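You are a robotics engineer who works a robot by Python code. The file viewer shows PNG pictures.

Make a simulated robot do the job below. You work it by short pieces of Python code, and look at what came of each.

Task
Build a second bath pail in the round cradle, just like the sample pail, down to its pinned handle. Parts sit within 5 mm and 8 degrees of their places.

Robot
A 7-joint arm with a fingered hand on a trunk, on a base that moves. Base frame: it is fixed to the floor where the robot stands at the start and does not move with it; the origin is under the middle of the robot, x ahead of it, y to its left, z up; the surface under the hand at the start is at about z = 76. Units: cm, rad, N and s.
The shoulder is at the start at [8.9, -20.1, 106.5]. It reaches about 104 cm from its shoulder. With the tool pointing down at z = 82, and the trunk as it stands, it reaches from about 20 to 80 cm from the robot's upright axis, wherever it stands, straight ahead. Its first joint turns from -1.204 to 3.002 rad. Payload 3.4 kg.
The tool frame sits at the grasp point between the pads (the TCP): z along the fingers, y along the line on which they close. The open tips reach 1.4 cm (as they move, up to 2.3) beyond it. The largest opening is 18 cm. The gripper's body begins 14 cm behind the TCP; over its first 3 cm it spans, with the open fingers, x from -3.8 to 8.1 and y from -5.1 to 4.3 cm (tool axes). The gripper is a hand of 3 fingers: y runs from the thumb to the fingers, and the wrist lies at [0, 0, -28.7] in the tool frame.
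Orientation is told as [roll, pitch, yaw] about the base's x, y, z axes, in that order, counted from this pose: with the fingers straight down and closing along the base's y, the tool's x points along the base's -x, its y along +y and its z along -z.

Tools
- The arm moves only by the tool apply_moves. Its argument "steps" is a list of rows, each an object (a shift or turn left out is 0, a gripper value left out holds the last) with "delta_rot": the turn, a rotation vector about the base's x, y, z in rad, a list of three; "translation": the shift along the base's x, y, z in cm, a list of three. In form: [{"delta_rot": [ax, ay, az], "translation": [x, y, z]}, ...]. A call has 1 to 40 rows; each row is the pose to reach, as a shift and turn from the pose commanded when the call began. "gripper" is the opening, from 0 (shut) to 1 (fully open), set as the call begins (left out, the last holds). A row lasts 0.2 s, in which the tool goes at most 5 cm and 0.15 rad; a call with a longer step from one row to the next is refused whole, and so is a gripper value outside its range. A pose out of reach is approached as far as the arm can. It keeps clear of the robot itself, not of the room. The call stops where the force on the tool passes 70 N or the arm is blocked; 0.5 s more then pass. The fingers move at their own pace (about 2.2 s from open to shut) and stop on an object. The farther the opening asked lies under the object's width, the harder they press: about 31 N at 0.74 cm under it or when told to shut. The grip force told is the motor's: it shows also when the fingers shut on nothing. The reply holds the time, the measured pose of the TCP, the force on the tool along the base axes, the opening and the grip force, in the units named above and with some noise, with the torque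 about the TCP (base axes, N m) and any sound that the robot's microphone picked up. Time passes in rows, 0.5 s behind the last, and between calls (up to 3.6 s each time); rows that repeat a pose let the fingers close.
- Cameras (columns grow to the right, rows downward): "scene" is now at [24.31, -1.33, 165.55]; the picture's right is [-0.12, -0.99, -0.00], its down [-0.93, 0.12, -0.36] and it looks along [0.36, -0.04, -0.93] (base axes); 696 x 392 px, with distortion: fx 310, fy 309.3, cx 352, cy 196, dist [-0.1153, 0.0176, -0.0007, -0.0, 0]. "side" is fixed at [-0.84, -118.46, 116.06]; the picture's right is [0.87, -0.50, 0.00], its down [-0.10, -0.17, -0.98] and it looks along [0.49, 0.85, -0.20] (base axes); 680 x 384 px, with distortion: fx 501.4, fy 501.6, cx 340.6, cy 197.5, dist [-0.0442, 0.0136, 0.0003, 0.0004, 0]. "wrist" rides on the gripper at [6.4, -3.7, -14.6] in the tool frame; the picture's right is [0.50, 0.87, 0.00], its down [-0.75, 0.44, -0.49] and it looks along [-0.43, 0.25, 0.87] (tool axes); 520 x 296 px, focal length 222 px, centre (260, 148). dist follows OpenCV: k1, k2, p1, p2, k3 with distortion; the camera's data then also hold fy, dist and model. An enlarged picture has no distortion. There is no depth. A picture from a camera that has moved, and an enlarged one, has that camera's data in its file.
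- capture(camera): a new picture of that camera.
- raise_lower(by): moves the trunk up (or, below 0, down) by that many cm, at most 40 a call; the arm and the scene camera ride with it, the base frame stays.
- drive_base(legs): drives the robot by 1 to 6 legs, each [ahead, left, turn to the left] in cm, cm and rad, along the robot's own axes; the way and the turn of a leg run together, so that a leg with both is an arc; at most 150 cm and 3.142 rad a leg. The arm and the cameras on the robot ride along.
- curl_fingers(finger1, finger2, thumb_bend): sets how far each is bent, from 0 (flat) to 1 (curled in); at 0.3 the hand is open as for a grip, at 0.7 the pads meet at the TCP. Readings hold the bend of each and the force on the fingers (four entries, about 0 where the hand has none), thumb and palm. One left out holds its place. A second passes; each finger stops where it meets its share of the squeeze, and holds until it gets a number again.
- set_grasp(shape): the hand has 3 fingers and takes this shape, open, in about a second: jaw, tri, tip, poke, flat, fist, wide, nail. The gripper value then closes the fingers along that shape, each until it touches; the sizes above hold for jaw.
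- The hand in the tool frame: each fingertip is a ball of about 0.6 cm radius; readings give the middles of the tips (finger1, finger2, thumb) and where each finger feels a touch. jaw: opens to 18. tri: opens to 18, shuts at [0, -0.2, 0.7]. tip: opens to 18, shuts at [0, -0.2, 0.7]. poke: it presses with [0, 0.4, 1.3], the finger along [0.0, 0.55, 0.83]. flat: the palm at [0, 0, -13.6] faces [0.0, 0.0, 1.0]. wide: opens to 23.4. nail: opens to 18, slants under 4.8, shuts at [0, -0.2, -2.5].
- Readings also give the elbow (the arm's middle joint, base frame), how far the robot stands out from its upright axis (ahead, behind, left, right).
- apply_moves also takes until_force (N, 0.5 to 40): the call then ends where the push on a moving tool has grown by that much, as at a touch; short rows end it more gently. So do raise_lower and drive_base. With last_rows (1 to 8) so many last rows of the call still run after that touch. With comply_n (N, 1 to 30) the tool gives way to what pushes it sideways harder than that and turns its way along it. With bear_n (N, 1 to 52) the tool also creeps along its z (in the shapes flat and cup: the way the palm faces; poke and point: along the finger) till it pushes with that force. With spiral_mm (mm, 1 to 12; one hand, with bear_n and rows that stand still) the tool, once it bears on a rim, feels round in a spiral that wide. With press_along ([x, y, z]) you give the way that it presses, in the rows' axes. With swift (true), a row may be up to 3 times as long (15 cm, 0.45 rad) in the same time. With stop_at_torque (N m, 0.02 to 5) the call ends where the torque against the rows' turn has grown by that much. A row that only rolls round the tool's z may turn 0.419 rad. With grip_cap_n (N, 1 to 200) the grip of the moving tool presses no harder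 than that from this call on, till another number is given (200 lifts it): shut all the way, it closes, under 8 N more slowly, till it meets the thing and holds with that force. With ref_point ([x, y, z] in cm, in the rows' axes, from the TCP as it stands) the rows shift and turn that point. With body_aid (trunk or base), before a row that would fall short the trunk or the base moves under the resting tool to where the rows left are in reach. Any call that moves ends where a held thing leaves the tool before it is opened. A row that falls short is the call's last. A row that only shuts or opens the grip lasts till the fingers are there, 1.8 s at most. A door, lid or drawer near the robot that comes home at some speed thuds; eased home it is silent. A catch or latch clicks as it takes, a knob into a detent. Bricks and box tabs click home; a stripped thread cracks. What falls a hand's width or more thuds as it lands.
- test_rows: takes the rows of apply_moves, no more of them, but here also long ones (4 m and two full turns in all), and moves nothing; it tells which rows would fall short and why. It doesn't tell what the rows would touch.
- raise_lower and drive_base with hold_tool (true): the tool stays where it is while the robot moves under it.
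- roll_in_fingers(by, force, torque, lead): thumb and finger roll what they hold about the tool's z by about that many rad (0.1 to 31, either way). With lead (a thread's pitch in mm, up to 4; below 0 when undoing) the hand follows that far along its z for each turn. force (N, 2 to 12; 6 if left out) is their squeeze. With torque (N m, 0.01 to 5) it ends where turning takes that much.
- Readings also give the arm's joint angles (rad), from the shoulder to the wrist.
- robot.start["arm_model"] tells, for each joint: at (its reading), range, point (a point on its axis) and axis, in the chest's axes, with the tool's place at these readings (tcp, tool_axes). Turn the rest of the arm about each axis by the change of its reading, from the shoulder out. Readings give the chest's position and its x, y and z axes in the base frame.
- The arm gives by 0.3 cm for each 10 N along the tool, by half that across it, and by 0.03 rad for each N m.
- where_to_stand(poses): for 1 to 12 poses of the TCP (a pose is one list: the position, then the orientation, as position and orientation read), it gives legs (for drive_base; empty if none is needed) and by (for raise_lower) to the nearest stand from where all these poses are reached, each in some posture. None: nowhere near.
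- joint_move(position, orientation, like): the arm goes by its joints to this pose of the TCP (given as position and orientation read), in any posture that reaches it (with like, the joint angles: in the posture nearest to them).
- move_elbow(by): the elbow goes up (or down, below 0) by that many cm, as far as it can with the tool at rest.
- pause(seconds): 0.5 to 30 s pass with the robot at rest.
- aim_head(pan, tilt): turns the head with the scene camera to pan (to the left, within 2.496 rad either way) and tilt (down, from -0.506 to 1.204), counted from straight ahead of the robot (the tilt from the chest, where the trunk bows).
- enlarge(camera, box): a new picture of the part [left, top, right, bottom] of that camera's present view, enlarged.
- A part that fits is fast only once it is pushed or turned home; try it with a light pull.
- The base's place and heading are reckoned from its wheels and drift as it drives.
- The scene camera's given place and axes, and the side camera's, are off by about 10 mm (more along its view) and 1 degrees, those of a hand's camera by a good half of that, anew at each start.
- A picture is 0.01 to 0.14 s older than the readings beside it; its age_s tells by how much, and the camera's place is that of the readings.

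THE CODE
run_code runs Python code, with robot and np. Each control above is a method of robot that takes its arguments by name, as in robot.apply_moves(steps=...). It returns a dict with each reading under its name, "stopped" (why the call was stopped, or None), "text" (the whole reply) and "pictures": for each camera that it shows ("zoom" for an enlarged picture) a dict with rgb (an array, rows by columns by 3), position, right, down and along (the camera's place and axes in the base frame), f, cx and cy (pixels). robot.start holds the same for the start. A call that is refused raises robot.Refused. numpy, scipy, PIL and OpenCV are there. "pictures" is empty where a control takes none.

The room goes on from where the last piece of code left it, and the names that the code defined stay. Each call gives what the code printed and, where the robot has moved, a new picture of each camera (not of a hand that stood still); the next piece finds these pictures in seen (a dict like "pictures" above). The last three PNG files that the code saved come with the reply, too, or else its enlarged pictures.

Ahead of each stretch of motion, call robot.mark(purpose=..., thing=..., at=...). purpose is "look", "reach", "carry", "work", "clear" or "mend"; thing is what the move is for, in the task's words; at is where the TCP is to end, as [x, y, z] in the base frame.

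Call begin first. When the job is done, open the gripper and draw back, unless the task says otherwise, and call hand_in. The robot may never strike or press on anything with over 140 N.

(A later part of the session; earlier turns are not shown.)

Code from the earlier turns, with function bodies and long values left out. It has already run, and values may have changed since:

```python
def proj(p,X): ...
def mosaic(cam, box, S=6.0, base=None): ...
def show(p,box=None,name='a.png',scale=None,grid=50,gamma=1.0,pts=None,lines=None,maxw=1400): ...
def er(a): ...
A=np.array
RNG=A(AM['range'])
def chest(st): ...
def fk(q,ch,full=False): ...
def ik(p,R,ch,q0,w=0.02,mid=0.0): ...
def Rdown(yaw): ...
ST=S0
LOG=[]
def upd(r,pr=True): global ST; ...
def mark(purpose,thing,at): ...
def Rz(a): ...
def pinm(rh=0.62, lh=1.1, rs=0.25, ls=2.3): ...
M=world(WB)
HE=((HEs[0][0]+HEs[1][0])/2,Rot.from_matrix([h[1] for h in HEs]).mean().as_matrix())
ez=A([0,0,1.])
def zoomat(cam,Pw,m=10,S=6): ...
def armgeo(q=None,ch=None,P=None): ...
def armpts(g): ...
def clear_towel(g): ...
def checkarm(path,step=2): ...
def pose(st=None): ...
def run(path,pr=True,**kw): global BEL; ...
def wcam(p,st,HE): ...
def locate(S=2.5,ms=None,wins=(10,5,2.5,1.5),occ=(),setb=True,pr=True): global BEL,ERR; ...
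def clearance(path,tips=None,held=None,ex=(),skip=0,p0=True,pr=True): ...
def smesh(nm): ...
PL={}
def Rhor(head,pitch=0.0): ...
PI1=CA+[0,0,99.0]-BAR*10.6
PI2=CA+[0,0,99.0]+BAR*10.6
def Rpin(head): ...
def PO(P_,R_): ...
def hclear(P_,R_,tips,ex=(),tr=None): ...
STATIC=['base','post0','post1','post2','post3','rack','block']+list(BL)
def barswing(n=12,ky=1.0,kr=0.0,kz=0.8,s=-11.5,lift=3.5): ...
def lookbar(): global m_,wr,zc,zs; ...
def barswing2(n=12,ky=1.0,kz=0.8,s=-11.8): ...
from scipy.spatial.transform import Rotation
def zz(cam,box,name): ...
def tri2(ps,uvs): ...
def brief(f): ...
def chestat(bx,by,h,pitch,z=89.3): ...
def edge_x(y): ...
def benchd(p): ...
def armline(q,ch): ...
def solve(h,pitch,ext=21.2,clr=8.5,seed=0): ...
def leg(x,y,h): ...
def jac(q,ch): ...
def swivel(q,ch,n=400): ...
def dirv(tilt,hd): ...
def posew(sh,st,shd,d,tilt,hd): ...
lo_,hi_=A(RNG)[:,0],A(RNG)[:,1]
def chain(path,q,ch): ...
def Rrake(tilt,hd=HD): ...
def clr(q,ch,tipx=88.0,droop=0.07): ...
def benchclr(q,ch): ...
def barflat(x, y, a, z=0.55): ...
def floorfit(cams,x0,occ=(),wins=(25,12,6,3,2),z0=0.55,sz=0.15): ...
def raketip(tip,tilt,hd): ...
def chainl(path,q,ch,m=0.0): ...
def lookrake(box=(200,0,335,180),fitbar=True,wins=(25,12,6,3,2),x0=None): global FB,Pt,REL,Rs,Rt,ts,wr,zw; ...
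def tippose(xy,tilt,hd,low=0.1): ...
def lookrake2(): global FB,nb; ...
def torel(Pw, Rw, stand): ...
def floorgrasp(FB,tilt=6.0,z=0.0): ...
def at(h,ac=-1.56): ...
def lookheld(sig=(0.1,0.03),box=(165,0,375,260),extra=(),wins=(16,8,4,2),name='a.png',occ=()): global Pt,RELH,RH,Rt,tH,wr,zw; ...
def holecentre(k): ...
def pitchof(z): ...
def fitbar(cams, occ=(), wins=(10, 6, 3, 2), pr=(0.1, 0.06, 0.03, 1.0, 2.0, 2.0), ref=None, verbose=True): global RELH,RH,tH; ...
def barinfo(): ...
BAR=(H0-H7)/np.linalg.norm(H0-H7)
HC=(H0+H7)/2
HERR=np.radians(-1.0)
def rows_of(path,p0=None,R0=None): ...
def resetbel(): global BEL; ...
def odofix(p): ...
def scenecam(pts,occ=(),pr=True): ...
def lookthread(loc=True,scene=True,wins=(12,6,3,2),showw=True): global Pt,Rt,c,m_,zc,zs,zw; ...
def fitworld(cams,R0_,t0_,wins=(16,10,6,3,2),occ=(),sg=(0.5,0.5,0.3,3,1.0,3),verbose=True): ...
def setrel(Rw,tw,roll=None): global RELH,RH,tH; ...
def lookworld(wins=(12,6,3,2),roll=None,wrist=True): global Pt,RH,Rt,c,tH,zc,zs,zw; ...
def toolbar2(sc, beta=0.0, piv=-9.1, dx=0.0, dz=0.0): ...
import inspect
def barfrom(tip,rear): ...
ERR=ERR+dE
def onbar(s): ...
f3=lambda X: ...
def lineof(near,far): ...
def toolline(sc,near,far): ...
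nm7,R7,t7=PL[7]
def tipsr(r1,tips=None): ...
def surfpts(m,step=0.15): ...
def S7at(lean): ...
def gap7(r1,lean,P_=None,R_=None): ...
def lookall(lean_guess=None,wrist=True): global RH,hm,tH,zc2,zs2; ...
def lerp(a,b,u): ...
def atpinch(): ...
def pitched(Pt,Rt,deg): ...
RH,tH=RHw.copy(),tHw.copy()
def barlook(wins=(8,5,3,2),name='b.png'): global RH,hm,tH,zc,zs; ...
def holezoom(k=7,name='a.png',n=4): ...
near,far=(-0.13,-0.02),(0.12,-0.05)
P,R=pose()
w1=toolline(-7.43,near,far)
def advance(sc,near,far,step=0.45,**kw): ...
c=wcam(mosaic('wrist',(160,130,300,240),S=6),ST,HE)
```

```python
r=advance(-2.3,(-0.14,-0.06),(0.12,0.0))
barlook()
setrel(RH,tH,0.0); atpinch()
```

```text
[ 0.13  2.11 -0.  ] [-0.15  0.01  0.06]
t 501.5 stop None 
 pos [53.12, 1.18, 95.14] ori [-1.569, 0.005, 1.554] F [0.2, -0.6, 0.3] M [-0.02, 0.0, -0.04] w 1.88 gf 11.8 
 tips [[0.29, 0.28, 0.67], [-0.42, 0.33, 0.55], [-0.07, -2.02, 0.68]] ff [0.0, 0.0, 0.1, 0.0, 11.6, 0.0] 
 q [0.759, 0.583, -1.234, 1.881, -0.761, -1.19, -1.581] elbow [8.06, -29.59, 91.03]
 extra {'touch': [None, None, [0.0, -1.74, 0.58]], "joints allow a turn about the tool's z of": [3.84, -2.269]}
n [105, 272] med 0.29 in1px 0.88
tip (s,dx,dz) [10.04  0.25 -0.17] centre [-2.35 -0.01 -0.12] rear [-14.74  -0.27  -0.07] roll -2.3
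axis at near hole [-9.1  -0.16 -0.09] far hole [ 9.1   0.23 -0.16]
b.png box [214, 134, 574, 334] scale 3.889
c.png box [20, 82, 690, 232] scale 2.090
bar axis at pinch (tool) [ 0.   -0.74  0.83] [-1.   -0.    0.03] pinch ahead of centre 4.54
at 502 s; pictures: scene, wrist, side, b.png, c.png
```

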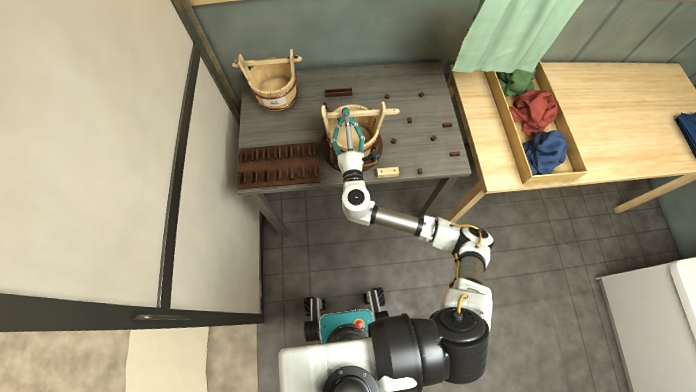

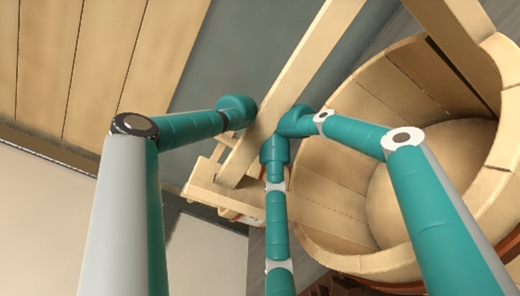

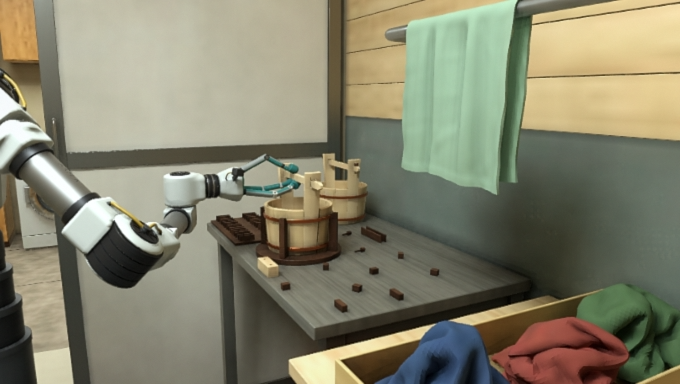

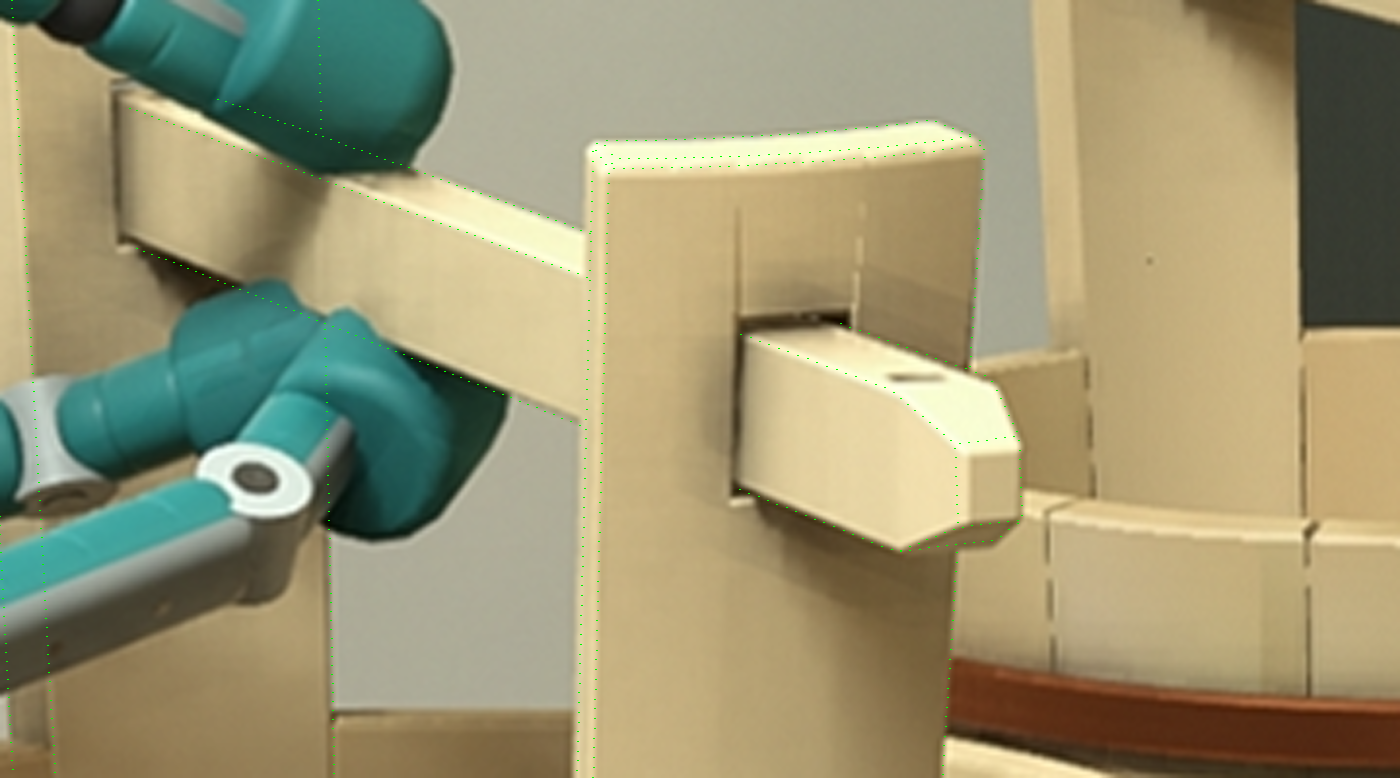

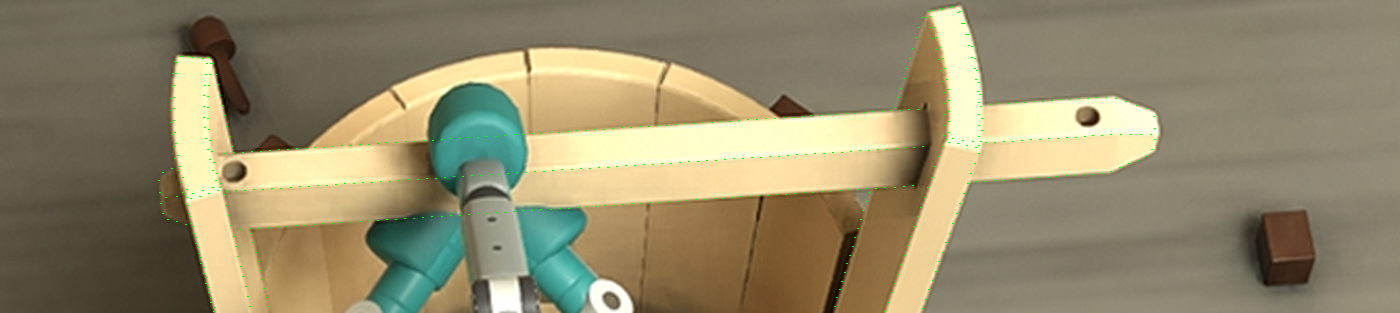

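```python
p_,R_=toolline(-0.2,(-0.13,-0.04),(0.17,-0.06)); print(hclear(p_,R_,A(ST['fingertips'])))
r=advance(-0.2,(-0.13,-0.04),(0.17,-0.07))
barlook()
setrel(RH,tH,0.0); atpinch()
```

```text
(np.float64(0.58), 'S0', np.float64(14.65))
[0.09 2.15 0.07] [ 0.17 -0.01  0.26]
t 503.1 stop None 
 pos [53.1, 3.4, 95.29] ori [-1.569, 0.002, 1.561] F [-0.7, -0.7, -0.7] M [0.02, -0.01, -0.03] w 1.88 gf 12.3 
 tips [[0.29, 0.28, 0.67], [-0.42, 0.33, 0.55], [-0.07, -2.02, 0.68]] ff [0.0, 0.1, 0.1, 0.1, 11.5, 0.0] 
 q [0.768, 0.532, -1.244, 1.861, -0.761, -1.204, -1.6] elbow [9.27, -28.32, 90.24]
 extra {'touch': [None, None, [0.0, -1.65, 0.57]], "joints allow a turn about the tool's z of": [3.665, -2.269]}
n [93, 273] med 0.25 in1px 0.92
tip (s,dx,dz) [12.22  0.2  -0.08] centre [-0.18  0.02 -0.02] rear [-12.57  -0.15   0.05] roll -2.4
axis at near hole [-9.1  -0.1   0.03] far hole [ 9.1   0.15 -0.07]
b.png box [218, 139, 578, 339] scale 3.889
c.png box [60, 81, 723, 231] scale 2.112
bar axis at pinch (tool) [ 0.   -0.77  0.83] [-1.    0.    0.02] pinch ahead of centre 4.51
at 503 s; pictures: scene, wrist, side, b.png, c.png
```

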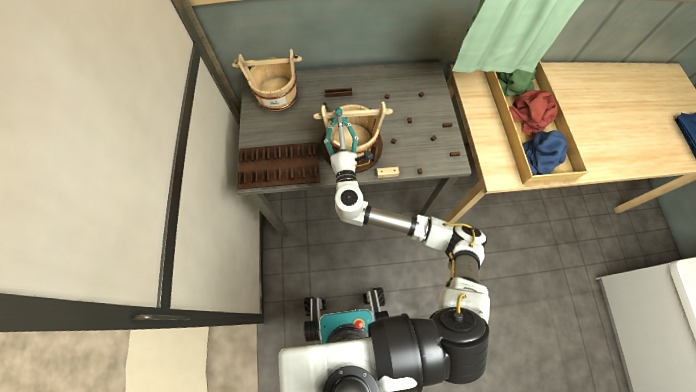

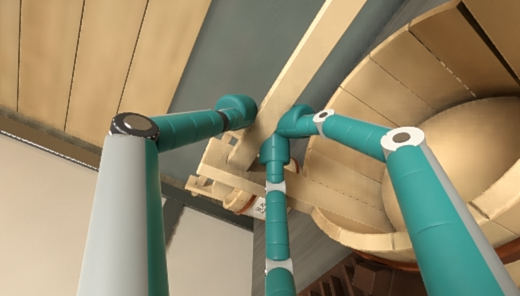

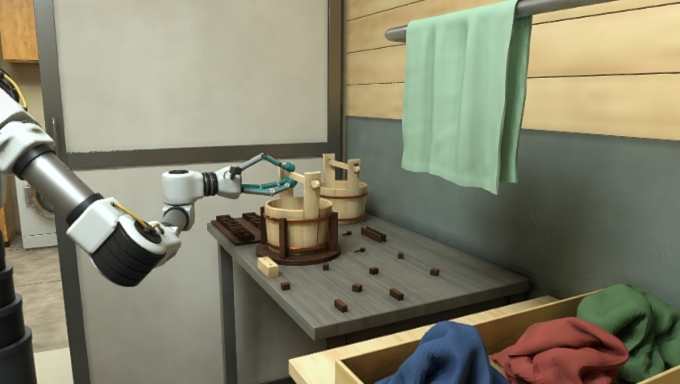

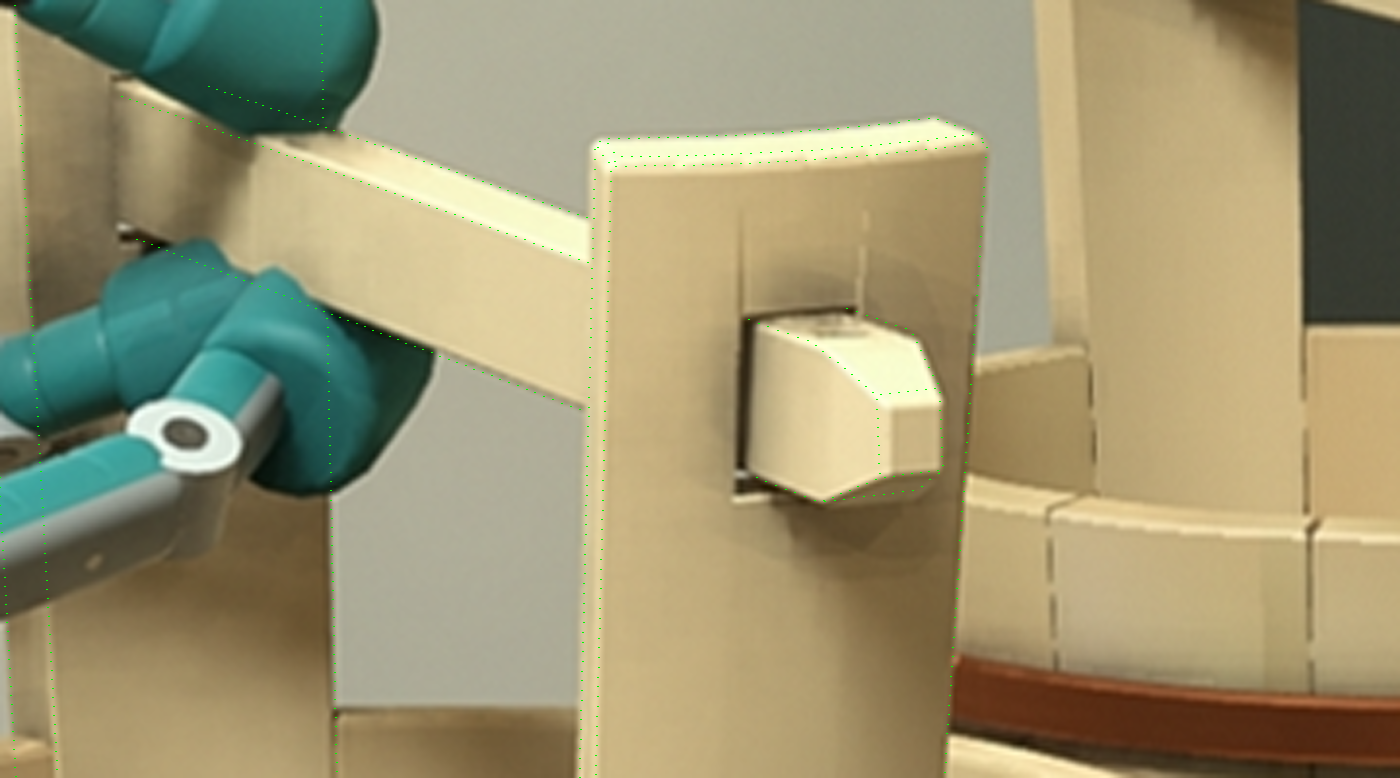

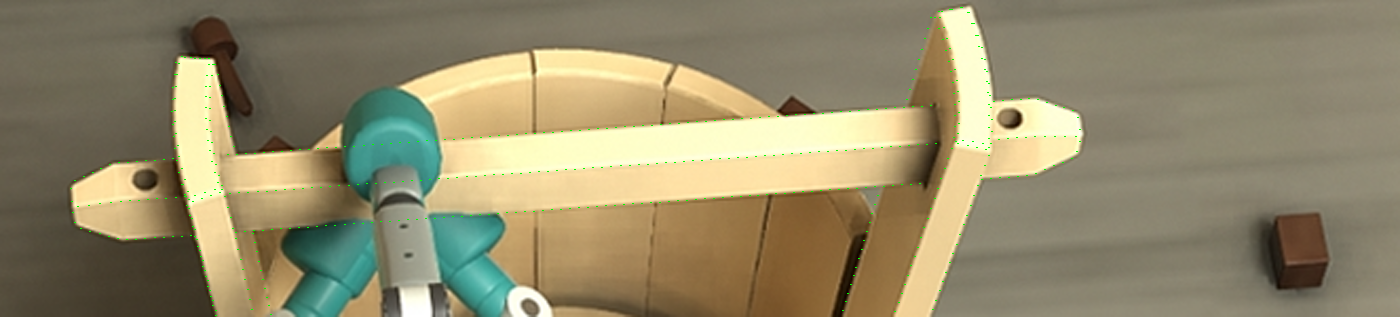

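```python
mark('clear','handle',pose()[0])
r=upd(robot.curl_fingers(finger1=0.712,finger2=0.712,thumb_bend=0.555))
print(ST['bend'])
print(RNG)
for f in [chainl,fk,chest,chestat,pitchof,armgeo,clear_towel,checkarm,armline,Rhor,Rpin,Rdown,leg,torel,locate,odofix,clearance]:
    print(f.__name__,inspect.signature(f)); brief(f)
```

```text
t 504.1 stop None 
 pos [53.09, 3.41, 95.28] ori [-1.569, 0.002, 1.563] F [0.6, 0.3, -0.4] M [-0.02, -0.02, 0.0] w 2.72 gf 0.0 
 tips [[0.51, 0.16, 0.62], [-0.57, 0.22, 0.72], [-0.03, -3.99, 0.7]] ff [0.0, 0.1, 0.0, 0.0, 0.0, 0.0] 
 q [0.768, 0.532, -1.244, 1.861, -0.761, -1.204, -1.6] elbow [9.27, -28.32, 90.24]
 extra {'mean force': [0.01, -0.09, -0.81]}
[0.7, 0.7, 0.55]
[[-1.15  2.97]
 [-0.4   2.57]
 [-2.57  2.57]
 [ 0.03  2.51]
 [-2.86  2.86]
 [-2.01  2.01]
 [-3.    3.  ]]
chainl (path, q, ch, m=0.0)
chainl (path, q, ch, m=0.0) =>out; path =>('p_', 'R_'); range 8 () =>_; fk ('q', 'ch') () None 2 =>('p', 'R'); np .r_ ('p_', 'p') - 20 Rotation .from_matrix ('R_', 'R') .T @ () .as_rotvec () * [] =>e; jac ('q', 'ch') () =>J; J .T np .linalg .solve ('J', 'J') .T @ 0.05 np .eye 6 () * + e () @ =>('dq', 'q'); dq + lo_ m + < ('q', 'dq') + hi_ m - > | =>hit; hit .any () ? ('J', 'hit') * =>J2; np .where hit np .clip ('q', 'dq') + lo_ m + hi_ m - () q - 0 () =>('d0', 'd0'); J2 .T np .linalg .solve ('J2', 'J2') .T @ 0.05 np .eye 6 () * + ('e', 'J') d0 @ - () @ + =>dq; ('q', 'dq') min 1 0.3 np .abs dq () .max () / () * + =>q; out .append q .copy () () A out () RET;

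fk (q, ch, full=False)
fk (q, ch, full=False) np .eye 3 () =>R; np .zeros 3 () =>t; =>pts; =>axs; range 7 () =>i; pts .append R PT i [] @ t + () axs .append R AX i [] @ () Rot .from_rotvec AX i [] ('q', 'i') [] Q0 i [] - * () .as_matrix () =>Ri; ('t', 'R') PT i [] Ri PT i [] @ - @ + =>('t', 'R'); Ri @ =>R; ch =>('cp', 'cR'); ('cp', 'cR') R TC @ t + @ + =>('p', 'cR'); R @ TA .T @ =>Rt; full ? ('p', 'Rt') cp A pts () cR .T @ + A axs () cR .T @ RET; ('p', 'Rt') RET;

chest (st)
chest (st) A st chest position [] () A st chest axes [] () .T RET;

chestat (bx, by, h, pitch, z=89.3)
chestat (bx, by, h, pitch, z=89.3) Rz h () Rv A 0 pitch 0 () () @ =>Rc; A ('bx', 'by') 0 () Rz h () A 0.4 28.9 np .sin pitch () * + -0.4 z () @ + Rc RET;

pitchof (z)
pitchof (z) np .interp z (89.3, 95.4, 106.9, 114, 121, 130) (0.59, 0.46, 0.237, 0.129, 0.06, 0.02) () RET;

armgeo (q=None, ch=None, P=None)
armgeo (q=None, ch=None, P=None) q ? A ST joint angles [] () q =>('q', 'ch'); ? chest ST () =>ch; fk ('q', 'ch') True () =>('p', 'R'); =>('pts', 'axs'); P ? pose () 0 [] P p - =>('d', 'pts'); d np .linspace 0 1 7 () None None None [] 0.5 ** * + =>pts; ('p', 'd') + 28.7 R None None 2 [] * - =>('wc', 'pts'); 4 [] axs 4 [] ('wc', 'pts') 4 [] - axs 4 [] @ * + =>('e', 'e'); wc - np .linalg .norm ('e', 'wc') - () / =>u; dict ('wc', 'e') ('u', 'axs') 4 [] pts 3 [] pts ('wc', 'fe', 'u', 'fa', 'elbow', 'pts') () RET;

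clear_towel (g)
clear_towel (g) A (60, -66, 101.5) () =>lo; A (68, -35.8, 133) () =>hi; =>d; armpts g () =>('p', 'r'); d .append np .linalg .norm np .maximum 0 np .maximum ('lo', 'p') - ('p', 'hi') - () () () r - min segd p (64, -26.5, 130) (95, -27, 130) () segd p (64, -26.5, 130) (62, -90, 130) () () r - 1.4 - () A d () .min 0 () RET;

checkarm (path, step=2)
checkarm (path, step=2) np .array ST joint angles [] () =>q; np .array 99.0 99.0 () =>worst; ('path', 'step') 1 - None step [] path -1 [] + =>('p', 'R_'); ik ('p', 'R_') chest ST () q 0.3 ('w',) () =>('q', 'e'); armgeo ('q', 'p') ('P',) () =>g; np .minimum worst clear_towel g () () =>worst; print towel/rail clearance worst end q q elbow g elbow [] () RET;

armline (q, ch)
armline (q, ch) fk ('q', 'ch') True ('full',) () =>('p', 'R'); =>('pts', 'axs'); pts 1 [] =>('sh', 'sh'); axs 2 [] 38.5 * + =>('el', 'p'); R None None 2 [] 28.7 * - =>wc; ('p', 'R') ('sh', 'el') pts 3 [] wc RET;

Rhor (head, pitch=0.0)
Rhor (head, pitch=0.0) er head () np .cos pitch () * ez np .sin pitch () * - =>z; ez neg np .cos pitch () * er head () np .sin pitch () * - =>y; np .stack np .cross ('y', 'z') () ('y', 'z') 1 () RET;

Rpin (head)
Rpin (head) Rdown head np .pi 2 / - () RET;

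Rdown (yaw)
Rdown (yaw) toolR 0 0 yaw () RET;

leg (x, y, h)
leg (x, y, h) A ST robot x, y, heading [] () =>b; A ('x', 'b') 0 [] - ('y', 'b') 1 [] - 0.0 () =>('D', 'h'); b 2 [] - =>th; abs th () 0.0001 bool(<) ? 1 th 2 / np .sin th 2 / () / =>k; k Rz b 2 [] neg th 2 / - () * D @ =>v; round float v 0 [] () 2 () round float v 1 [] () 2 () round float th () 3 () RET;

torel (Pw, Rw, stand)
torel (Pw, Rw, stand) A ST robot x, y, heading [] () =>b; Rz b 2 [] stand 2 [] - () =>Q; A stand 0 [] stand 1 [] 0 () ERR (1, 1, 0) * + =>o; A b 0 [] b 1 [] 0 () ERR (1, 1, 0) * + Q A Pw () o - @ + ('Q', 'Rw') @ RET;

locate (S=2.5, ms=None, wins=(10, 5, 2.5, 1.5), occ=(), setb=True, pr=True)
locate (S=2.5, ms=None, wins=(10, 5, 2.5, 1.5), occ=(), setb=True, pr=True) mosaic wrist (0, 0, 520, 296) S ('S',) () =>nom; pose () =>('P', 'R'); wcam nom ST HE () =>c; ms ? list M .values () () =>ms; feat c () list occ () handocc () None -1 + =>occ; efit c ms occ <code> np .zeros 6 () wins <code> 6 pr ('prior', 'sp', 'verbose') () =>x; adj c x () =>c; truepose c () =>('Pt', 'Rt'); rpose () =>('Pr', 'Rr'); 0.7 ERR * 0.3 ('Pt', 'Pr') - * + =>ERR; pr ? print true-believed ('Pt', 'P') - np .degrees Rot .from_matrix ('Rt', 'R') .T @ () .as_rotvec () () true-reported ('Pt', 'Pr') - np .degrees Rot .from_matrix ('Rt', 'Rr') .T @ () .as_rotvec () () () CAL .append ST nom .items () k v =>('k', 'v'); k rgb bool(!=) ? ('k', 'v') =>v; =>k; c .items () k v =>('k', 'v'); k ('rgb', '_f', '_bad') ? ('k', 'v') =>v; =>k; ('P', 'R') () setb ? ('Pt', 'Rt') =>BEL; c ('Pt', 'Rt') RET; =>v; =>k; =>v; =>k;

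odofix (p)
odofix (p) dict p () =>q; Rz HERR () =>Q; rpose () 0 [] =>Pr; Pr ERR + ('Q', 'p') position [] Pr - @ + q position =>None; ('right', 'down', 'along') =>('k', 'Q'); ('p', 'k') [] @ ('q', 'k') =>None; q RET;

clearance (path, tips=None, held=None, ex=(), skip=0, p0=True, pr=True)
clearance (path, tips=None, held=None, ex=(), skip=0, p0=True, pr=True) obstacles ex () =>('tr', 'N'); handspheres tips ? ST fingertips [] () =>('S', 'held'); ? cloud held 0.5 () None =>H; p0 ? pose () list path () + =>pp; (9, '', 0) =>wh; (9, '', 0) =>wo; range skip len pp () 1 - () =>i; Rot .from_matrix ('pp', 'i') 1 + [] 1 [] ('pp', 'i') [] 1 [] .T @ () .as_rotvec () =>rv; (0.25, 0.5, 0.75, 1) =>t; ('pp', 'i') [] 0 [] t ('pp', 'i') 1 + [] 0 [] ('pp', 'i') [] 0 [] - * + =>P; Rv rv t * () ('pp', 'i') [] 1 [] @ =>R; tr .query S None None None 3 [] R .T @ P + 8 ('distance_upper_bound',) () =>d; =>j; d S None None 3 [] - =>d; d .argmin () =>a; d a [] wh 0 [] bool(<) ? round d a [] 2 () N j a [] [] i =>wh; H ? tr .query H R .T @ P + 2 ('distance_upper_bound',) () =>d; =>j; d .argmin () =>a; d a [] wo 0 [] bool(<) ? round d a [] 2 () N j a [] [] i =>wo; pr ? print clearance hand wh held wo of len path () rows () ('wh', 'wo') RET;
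at 504 s; pictures: scene, wrist, side
```

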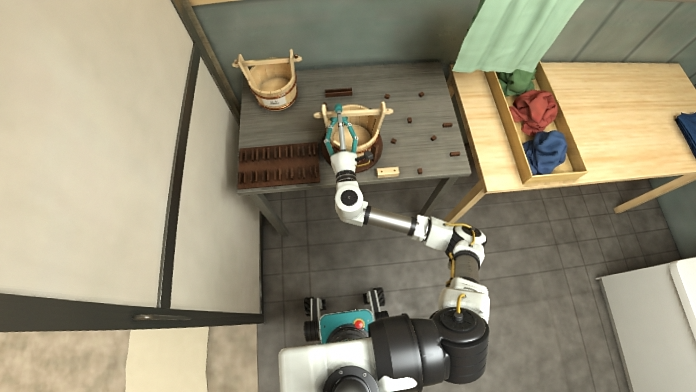

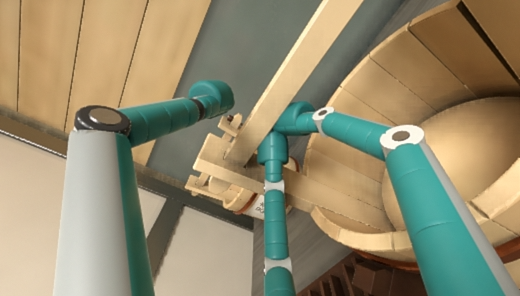

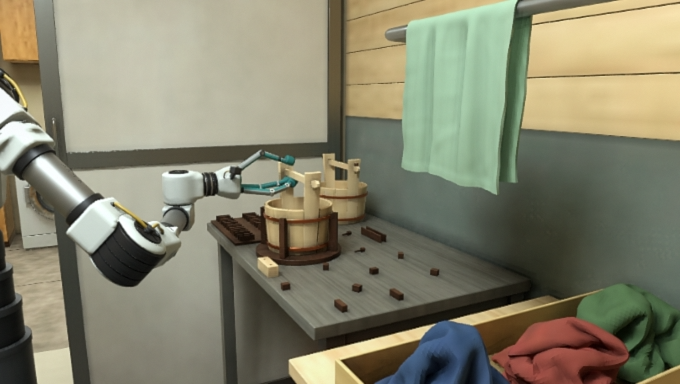

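```python
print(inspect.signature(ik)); brief(ik); brief(armpts); brief(jac)
print(lo_,hi_)
print(PI1,PI2,PO)
print(pinm.V.min(0),pinm.V.max(0), sorted(set(pinm.V[:,2].round(2))))
print([ (round(z,2), round(np.hypot(*pinm.V[np.abs(pinm.V[:,2]-z)<0.006][:,:2].T).max(),3)) for z in sorted(set(pinm.V[:,2].round(2)))])
print(list(M.keys()), STATIC)
print(sorted(set((e['robot x, y, heading'][0],e['robot x, y, heading'][1]) for e in LOG[::6])))
```

```text
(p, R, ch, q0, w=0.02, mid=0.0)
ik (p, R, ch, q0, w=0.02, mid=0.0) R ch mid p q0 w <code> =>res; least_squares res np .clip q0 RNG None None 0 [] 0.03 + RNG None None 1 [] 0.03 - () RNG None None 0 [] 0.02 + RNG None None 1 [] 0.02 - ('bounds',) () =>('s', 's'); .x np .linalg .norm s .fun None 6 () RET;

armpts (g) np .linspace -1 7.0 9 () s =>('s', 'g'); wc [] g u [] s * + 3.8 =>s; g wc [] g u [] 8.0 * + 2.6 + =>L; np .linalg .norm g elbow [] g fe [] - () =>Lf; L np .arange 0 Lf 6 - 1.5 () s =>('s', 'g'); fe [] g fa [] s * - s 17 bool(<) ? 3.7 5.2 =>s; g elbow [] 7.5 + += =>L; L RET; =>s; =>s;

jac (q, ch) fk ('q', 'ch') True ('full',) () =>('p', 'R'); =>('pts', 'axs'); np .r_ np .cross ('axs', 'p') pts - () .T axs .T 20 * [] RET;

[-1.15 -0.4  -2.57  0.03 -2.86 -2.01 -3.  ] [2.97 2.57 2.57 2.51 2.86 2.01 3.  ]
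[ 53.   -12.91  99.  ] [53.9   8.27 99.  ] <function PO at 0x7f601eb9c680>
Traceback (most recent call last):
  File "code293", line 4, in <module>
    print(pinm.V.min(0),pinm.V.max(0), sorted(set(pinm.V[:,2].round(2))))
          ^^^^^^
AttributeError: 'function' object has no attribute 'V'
at 504 s; pictures: none, as the robot has not moved
```

```python
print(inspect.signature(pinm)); brief(pinm); brief(PO)
print(list(M.keys()), STATIC)
print(sorted(set((e['robot x, y, heading'][0],e['robot x, y, heading'][1]) for e in LOG[::6])))
def avgzoom(cam,pts,pad=8,n=4):
    ims=[]
    for i in range(n):
        z=zoomat(cam,np.asarray(pts,float),pad); ims.append(z['rgb'].astype(float))
    z['rgb']=np.mean(ims,0).round().astype(np.uint8); return z
def crop(z,X,hw,hh,name,maxw=900,gamma=0.7):
    h=proj(z,np.asarray(X,float)[None])[0]
    show(z,box=(max(0,int(h[0]-hw)),max(0,int(h[1]-hh)),int(h[0]+hw),int(h[1]+hh)),name=name,maxw=maxw,grid=10000,gamma=gamma)
z1=avgzoom('side',[[73.8,5.8,77],[65.7,-10.9,76.5]])
crop(z1,[69.8,-2.5,76.8],150,80,'a.png',1300)
z2=avgzoom('side',[[81.5,14,97]]); crop(z2,[80,14,96.5],90,70,'b.png')
```

```text
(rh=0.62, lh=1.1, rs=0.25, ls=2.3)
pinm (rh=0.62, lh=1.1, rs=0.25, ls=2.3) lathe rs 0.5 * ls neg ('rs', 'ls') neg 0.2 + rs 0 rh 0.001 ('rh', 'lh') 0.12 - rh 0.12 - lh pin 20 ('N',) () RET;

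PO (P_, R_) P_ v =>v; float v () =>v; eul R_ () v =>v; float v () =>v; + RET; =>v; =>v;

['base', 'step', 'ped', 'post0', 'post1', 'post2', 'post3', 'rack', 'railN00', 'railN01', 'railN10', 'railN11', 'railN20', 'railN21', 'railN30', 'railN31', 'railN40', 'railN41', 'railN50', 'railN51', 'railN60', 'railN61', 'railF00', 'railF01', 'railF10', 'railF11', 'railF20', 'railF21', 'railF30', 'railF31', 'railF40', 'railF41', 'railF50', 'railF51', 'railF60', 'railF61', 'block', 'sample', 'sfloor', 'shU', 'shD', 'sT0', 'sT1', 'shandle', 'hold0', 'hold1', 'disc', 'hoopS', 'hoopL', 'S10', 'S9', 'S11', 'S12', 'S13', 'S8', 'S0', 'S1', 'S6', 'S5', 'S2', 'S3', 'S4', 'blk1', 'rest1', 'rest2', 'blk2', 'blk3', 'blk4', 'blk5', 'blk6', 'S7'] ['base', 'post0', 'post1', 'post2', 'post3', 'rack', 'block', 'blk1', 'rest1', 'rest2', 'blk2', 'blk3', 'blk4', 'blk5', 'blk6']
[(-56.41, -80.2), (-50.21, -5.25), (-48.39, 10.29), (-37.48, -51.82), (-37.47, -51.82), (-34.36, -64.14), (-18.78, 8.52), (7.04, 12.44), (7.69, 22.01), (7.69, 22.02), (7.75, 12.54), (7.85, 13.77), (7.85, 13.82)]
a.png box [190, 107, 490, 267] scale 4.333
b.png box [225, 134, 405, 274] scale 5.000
at 504 s; pictures: a.png, b.png
```

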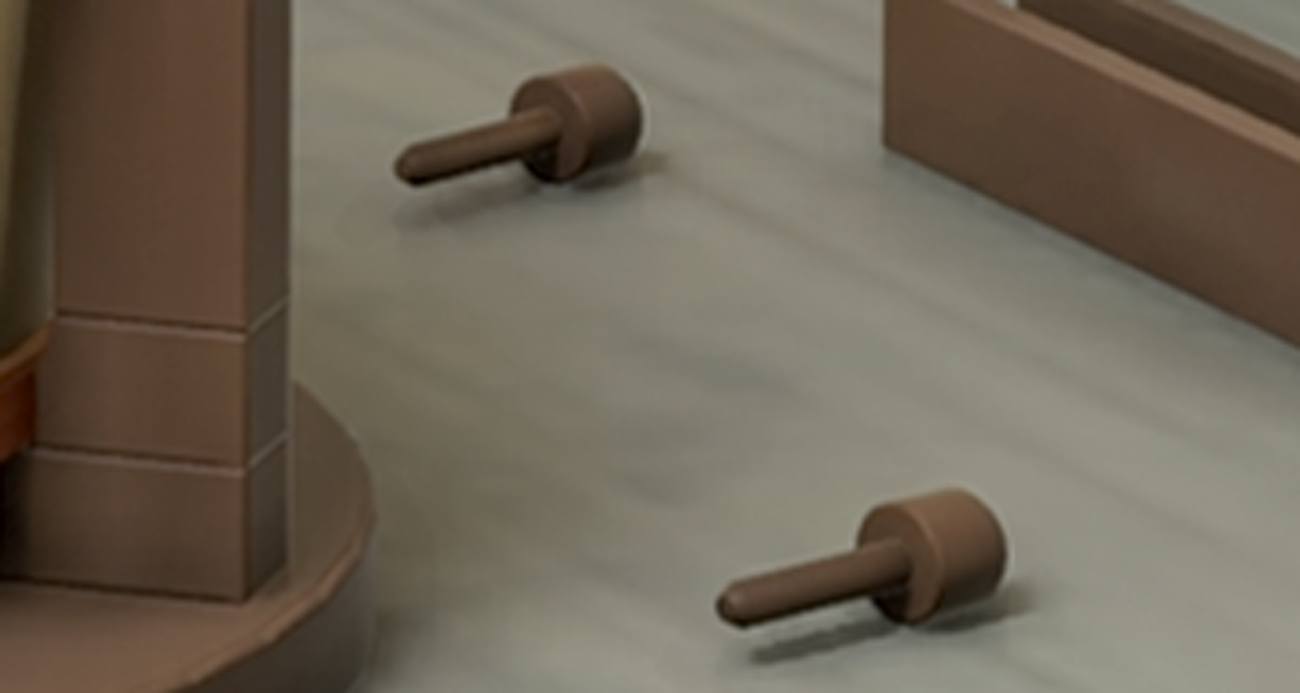

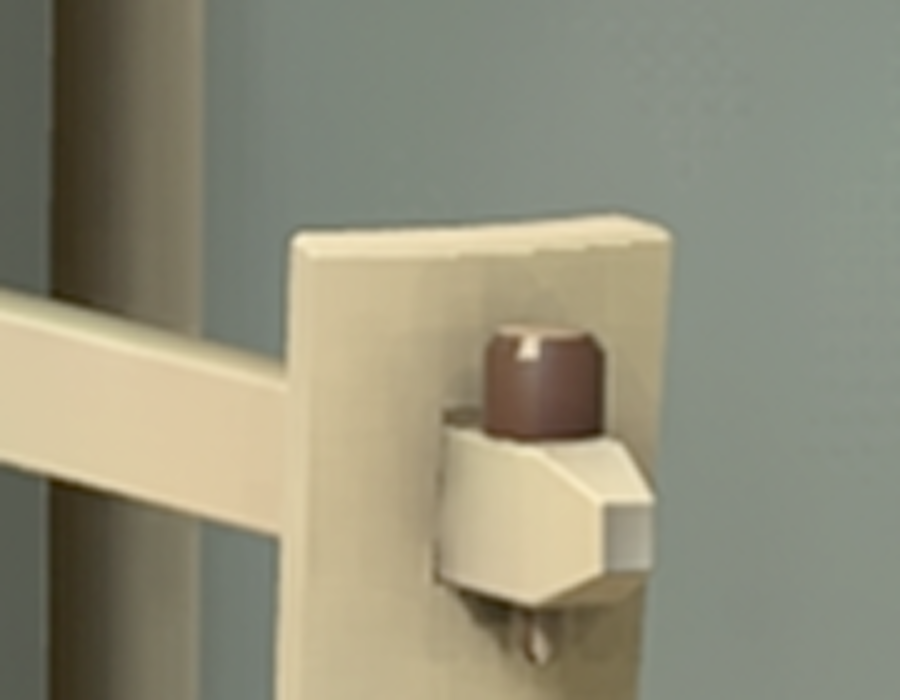

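```python
def Rpick(phi,sg):
    x=sg*er(phi); z=-ez; return np.stack([x,np.cross(z,x),z],1)
def Rins(head,sg,pit=0.0):
    z=er(head)*np.cos(pit)-ez*np.sin(pit); x=sg*(ez*np.cos(pit)+er(head)*np.sin(pit)); return np.stack([x,np.cross(z,x),z],1)
rng_=np.random.default_rng(0)
def marg(q): return np.minimum(q-lo_,hi_-q)
def sols(p,R,ch,n=14):
    out=[]
    for i in range(n):
        q0=rng_.uniform(lo_*0.8+hi_*0.2,lo_*0.2+hi_*0.8)
        q=chainl([(p,R)]*6,q0,ch,0.08)[-1]
        pp,RR=fk(q,ch)
        if np.linalg.norm(pp-p)<0.3 and np.linalg.norm(Rotation.from_matrix(RR@R.T).as_rotvec())<0.01:
            out.append(q)
    return out
CH=lambda bx,by,h,z: chestat(bx,by,h,pitchof(z),z)
print(CH(-18.78,8.52,0.008,116.96)[0],chest(ST)[0])
HN=HC-BAR*10.8+ez*3.0; HF=HC+BAR*10.4+ez*3.0
import time; t0=time.time()
for stand in [(7.7,13.8,0,117),(7.7,22,0,117),(7.7,22,0,135),(-5,22,0,117),(-15,22,0,117),(-5,22,0,135),(-15,22,0.4,117),(-5,20,0.6,117),(-5,20,0.6,130)]:
    ch=CH(*stand)
    for dl in (10,20,30):
        R_=Rins(np.radians(-92.5+dl),1); p=HF-R_[:,2]*0.8
        ss=sols(p,R_,ch,10)
        ss.sort(key=lambda q:abs(q[5]))
        print(stand,dl,len(ss),ss[0].round(2) if ss else None)
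print(time.time()-t0)
```

```text
[-15.5    8.15 116.96] [-15.37   8.42 116.83]
(7.7, 13.8, 0, 117) 10 0 None
(7.7, 13.8, 0, 117) 20 0 None
(7.7, 13.8, 0, 117) 30 0 None
(7.7, 22, 0, 117) 10 0 None
(7.7, 22, 0, 117) 20 7 [ 0.25 -0.3  -0.81  2.01  1.13  1.9  -0.82]
(7.7, 22, 0, 117) 30 5 [ 0.11 -0.32 -0.69  1.8  -1.88 -1.68  2.7 ]
(7.7, 22, 0, 135) 10 0 None
(7.7, 22, 0, 135) 20 1 [ 0.07 -0.31 -0.63  1.62  1.27  1.85 -0.28]
(7.7, 22, 0, 135) 30 1 [-0.05 -0.23 -0.68  1.79  1.3   1.7  -0.31]
(-5, 22, 0, 117) 10 0 None
(-5, 22, 0, 117) 20 9 [ 0.54 -0.32 -0.61  1.68  1.35  1.88 -0.68]
(-5, 22, 0, 117) 30 6 [ 0.43 -0.32 -0.56  1.48 -1.7  -1.69  2.78]
(-15, 22, 0, 117) 10 0 None
(-15, 22, 0, 117) 20 1 [ 0.82 -0.31 -0.54  1.29  1.56  1.9  -0.51]
(-15, 22, 0, 117) 30 3 [ 0.68 -0.32 -0.49  1.14 -1.56 -1.68  2.92]
(-5, 22, 0, 135) 10 0 None
(-5, 22, 0, 135) 20 4 [ 0.44 -0.32 -0.53  1.21  1.48  1.87 -0.17]
(-5, 22, 0, 135) 30 1 [ 0.26 -0.3  -0.53  1.45  1.43  1.64 -0.24]
(-15, 22, 0.4, 117) 10 3 [ 0.76 -0.27  0.07  1.45  1.16  1.77 -0.54]
(-15, 22, 0.4, 117) 20 9 [ 0.62 -0.29  0.02  1.67  1.23  1.6  -0.62]
(-15, 22, 0.4, 117) 30 6 [ 0.49 -0.32  0.01  1.87  1.32  1.41 -0.69]
(-5, 20, 0.6, 117) 10 6 [ 0.52 -0.25  0.22  1.54 -1.99 -1.81  2.79]
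(-5, 20, 0.6, 117) 20 8 [ 0.38 -0.32  0.03  2.06  1.1   1.62 -0.73]
(-5, 20, 0.6, 117) 30 4 [ 0.25 -0.32 -0.03  2.22  1.22  1.49 -0.78]
(-5, 20, 0.6, 130) 10 2 [ 0.4  -0.31  0.21  1.59  1.11  1.81 -0.34]
(-5, 20, 0.6, 130) 20 1 [ 0.25 -0.27  0.08  1.76  1.21  1.71 -0.4 ]
(-5, 20, 0.6, 130) 30 3 [ 0.11 -0.32  0.07  1.92  1.24  1.51 -0.41]
14.668903112411499
at 504 s; pictures: none, as the robot has not moved
```

```python
def ask(poses):
    r=robot.where_to_stand(poses=[PO(p-ERR,Rz(-HERR)@R) for p,R in poses]); return r['text']
for sg in (1,-1):
    for dl in (15,25,35):
        R_=Rins(np.radians(-92.5+dl),sg); p=HF-R_[:,2]*0.8
        print(sg,dl,ask([(p,R_),(p+ez*3,R_)]))
pk1=np.array([73.8,5.8,77.7]); pk2=np.array([68.4,-10.4,77.7])
for sg in (1,-1):
    R_=Rins(np.radians(80),sg); p=HN-R_[:,2]*0.8
    print('near',sg,ask([(p,R_),(pk2,Rpick(0.18,sg))]))
    print('near pin1',sg,ask([(p,R_),(pk1,Rpick(0.28,sg))]))
    R_=Rins(np.radians(-65),sg); p=HF-R_[:,2]*0.8
    print('far',sg,ask([(p,R_),(pk1,Rpick(0.28,sg))]))
    print('far pin2',sg,ask([(p,R_),(pk2,Rpick(0.18,sg))]))
```

```text
code296:2: UserWarning: Gimbal lock detected. Setting third angle to zero since it is not possible to uniquely determine all angles.
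  r=robot.where_to_stand(poses=[PO(p-ERR,Rz(-HERR)@R) for p,R in poses]); return r['text']
1 15 legs: [[15.0, 15.0, 0.0]]
by: 0.0
1 25 legs: [[15.0, 7.5, 0.0]]
by: 0.0
1 35 legs: [[7.5, 7.5, 0.0]]
by: 0.0
-1 15 legs: [[15.0, 15.0, 0.0]]
by: 0.0
-1 25 legs: [[7.5, 7.5, 0.0]]
by: -10.0
-1 35 legs: [[7.5, 7.5, 0.0]]
by: 0.0
near 1 legs: [[15.0, 0.0, 0.0]]
by: -20.0
near pin1 1 legs: [[30.0, 7.5, 0.0]]
by: 0.0
far 1 legs: [[30.0, 15.0, 0.0]]
by: 0.0
far pin2 1 legs: [[15.0, 7.5, 0.0]]
by: -20.0
near -1 legs: [[15.0, 0.0, 0.0]]
by: -20.0
near pin1 -1 legs: [[30.0, 7.5, 0.0]]
by: 0.0
far -1 legs: [[30.0, 7.5, 0.0]]
by: 0.0
far pin2 -1 legs: [[15.0, 7.5, 0.0]]
by: -20.0
at 504 s; pictures: scene, wrist, side
```

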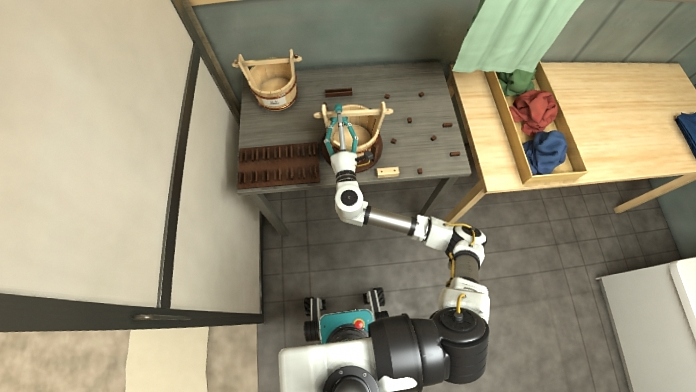

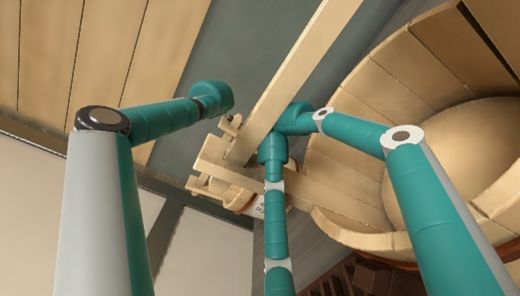

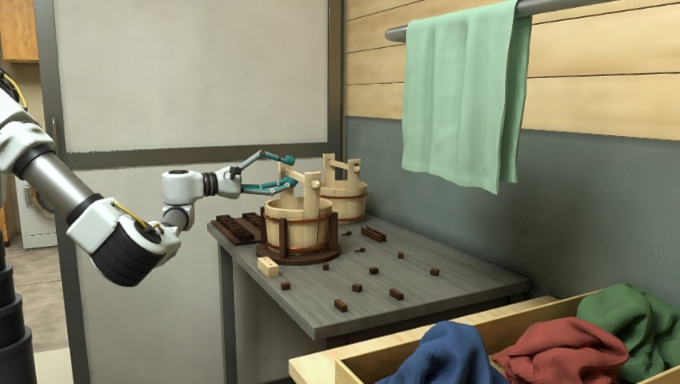

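```python
def seg(a,b,n=None):
    ang=np.linalg.norm(Rotation.from_matrix(b[1]@a[1].T).as_rotvec()); d=np.linalg.norm(b[0]-a[0])
    n=n or max(2,int(max(ang/0.15,d/4))+1)
    return [lerp(a,b,(k+1)/n) for k in range(n)]
def trace(wps,q,ch,m=0.1,pr=True,names=None):
    cur=fk(q,ch); Qs=[]; worst=0
    for i,w in enumerate(wps):
        pth=seg(cur,w); Q_=chainl(pth,q,ch,m); q=Q_[-1]; cur=w; Qs.append(Q_)
        errs=[np.linalg.norm(fk(qq,ch)[0]-p_[0])+20*np.linalg.norm(Rotation.from_matrix(fk(qq,ch)[1]@p_[1].T).as_rotvec()) for qq,p_ in zip(Q_,pth)]
        worst=max(worst,max(errs))
        if pr: print(names[i] if names else i,q.round(2),'err',round(max(errs),2),'elbow',armline(q,ch)[3].round(0),'min|j6|',np.abs(Q_[:,5]).min().round(2))
    return q,worst
q0=A(ST['joint angles']); P,R=pose()
stand=(7.7,22,0,117); ch=CH(*stand)
for sg in (1,-1):
    print('sigma',sg)
    p0,R0=fk(q0,ch)
    up=lambda p,z: np.array([p[0],p[1],z])
    Rn=Rins(np.radians(78),sg); Rf=Rins(np.radians(-65),sg)
    Rm=Rins(0.18,sg)
    wps=[(up(pk2,110),Rpick(-np.pi/2,1)),(up(pk2,100),Rpick(0.18,sg)),(pk2,Rpick(0.18,sg)),(up(pk2,104),Rpick(0.18,sg)),(HN+ez*6,Rn),(HN,Rn),(HN+ez*6,Rn),(up(pk1,105),Rpick(0.28,sg)),(pk1,Rpick(0.28,sg)),(up(pk1,105),Rpick(0.28,sg)),(HF+ez*8,Rf),(HF,Rf)]
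    trace(wps,q0,ch,names='v0 over2 pick2 up2 aboveN N aboveN over1 pick1 up1 aboveF F'.split())
```

```text
sigma 1
v0 [ 2.01  0.89 -1.49  1.59  1.81 -1.91 -2.39] err 0.0 elbow [ 35. -28. 125.] min|j6| 1.28
over2 [ 1.67  1.   -1.31  2.13  1.57 -2.01 -2.9 ] err 27.44 elbow [ 33. -31. 117.] min|j6| 1.88
pick2 [ 1.94  0.86 -2.47  2.14  0.81 -1.06 -2.9 ] err 37.71 elbow [ 37. -27. 124.] min|j6| 1.06
up2 [ 2.83  0.85 -2.66  2.45  1.27 -1.11 -2.9 ] err 24.98 elbow [ 23. -27. 140.] min|j6| 0.89
aboveN [ 2.87  2.25 -2.47  1.74 -0.73  1.46 -2.9 ] err 39.93 elbow [  4. -28.  94.] min|j6| 0.37
N [ 2.87  2.38 -2.47  1.73 -0.86  1.49 -2.9 ] err 9.82 elbow [  2. -25.  91.] min|j6| 1.47
aboveN [ 2.87  2.25 -2.47  1.74 -0.73  1.46 -2.9 ] err 9.07 elbow [  4. -28.  94.] min|j6| 1.46
over1 [ 2.34  0.4  -2.47  1.13 -0.76  1.4  -1.48] err 8.59 elbow [ 40. -13. 139.] min|j6| 0.95
pick1 [ 1.93  0.41 -2.46  1.18 -0.95  1.   -1.39] err 0.0 elbow [ 47. -13. 126.] min|j6| 1.0
up1 [ 2.31  0.42 -2.39  1.12 -0.82  1.43 -1.45] err 0.0 elbow [ 41. -14. 138.] min|j6| 1.05
aboveF [ 2.46 -0.3  -2.39  1.9  -1.42  1.91  1.18] err 2.58 elbow [ 38.  13. 143.] min|j6| 1.13
F [ 2.23 -0.3  -2.47  1.83 -1.48  1.91  1.3 ] err 4.6 elbow [ 43.  13. 137.] min|j6| 1.91
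sigma -1
v0 [ 2.01  0.89 -1.49  1.59  1.81 -1.91 -2.39] err 0.0 elbow [ 35. -28. 125.] min|j6| 1.28
over2 [ 1.93  0.96 -1.63  1.72  1.75 -1.71 -0.98] err 0.0 elbow [ 34. -30. 123.] min|j6| 1.71
pick2 [ 1.62  0.96 -1.78  1.73  1.5  -1.33 -0.97] err 0.0 elbow [ 35. -30. 116.] min|j6| 1.33
up2 [ 1.99  0.94 -1.6   1.68  1.79 -1.77 -0.99] err 0.0 elbow [ 34. -29. 124.] min|j6| 1.39
aboveN [ 2.87  2.02 -2.47  1.76  2.7  -1.43 -2.82] err 1.73 elbow [  6. -33. 101.] min|j6| 1.07
N [ 2.87  2.16 -2.47  1.79  2.56 -1.45 -2.82] err 3.67 elbow [  5. -30.  97.] min|j6| 1.44
aboveN [ 2.87  2.02 -2.47  1.76  2.7  -1.43 -2.82] err 2.69 elbow [  6. -33. 101.] min|j6| 1.43
over1 [ 2.4   0.38 -2.31  1.43  2.32 -1.34 -1.15] err 0.91 elbow [ 39. -12. 141.] min|j6| 0.92
pick1 [ 2.03  0.34 -2.46  1.53  2.07 -0.88 -1.01] err 0.0 elbow [ 46. -11. 130.] min|j6| 0.88
up1 [ 2.39  0.39 -2.29  1.43  2.3  -1.35 -1.14] err 0.0 elbow [ 39. -13. 141.] min|j6| 0.93
aboveF [ 2.48 -0.3  -2.31  2.26  1.9  -1.91  1.56] err 1.92 elbow [ 38.  13. 144.] min|j6| 1.02
F [ 2.27 -0.3  -2.37  2.22  1.82 -1.91  1.69] err 3.44 elbow [ 43.  13. 138.] min|j6| 1.91
at 504 s; pictures: none, as the robot has not moved
```

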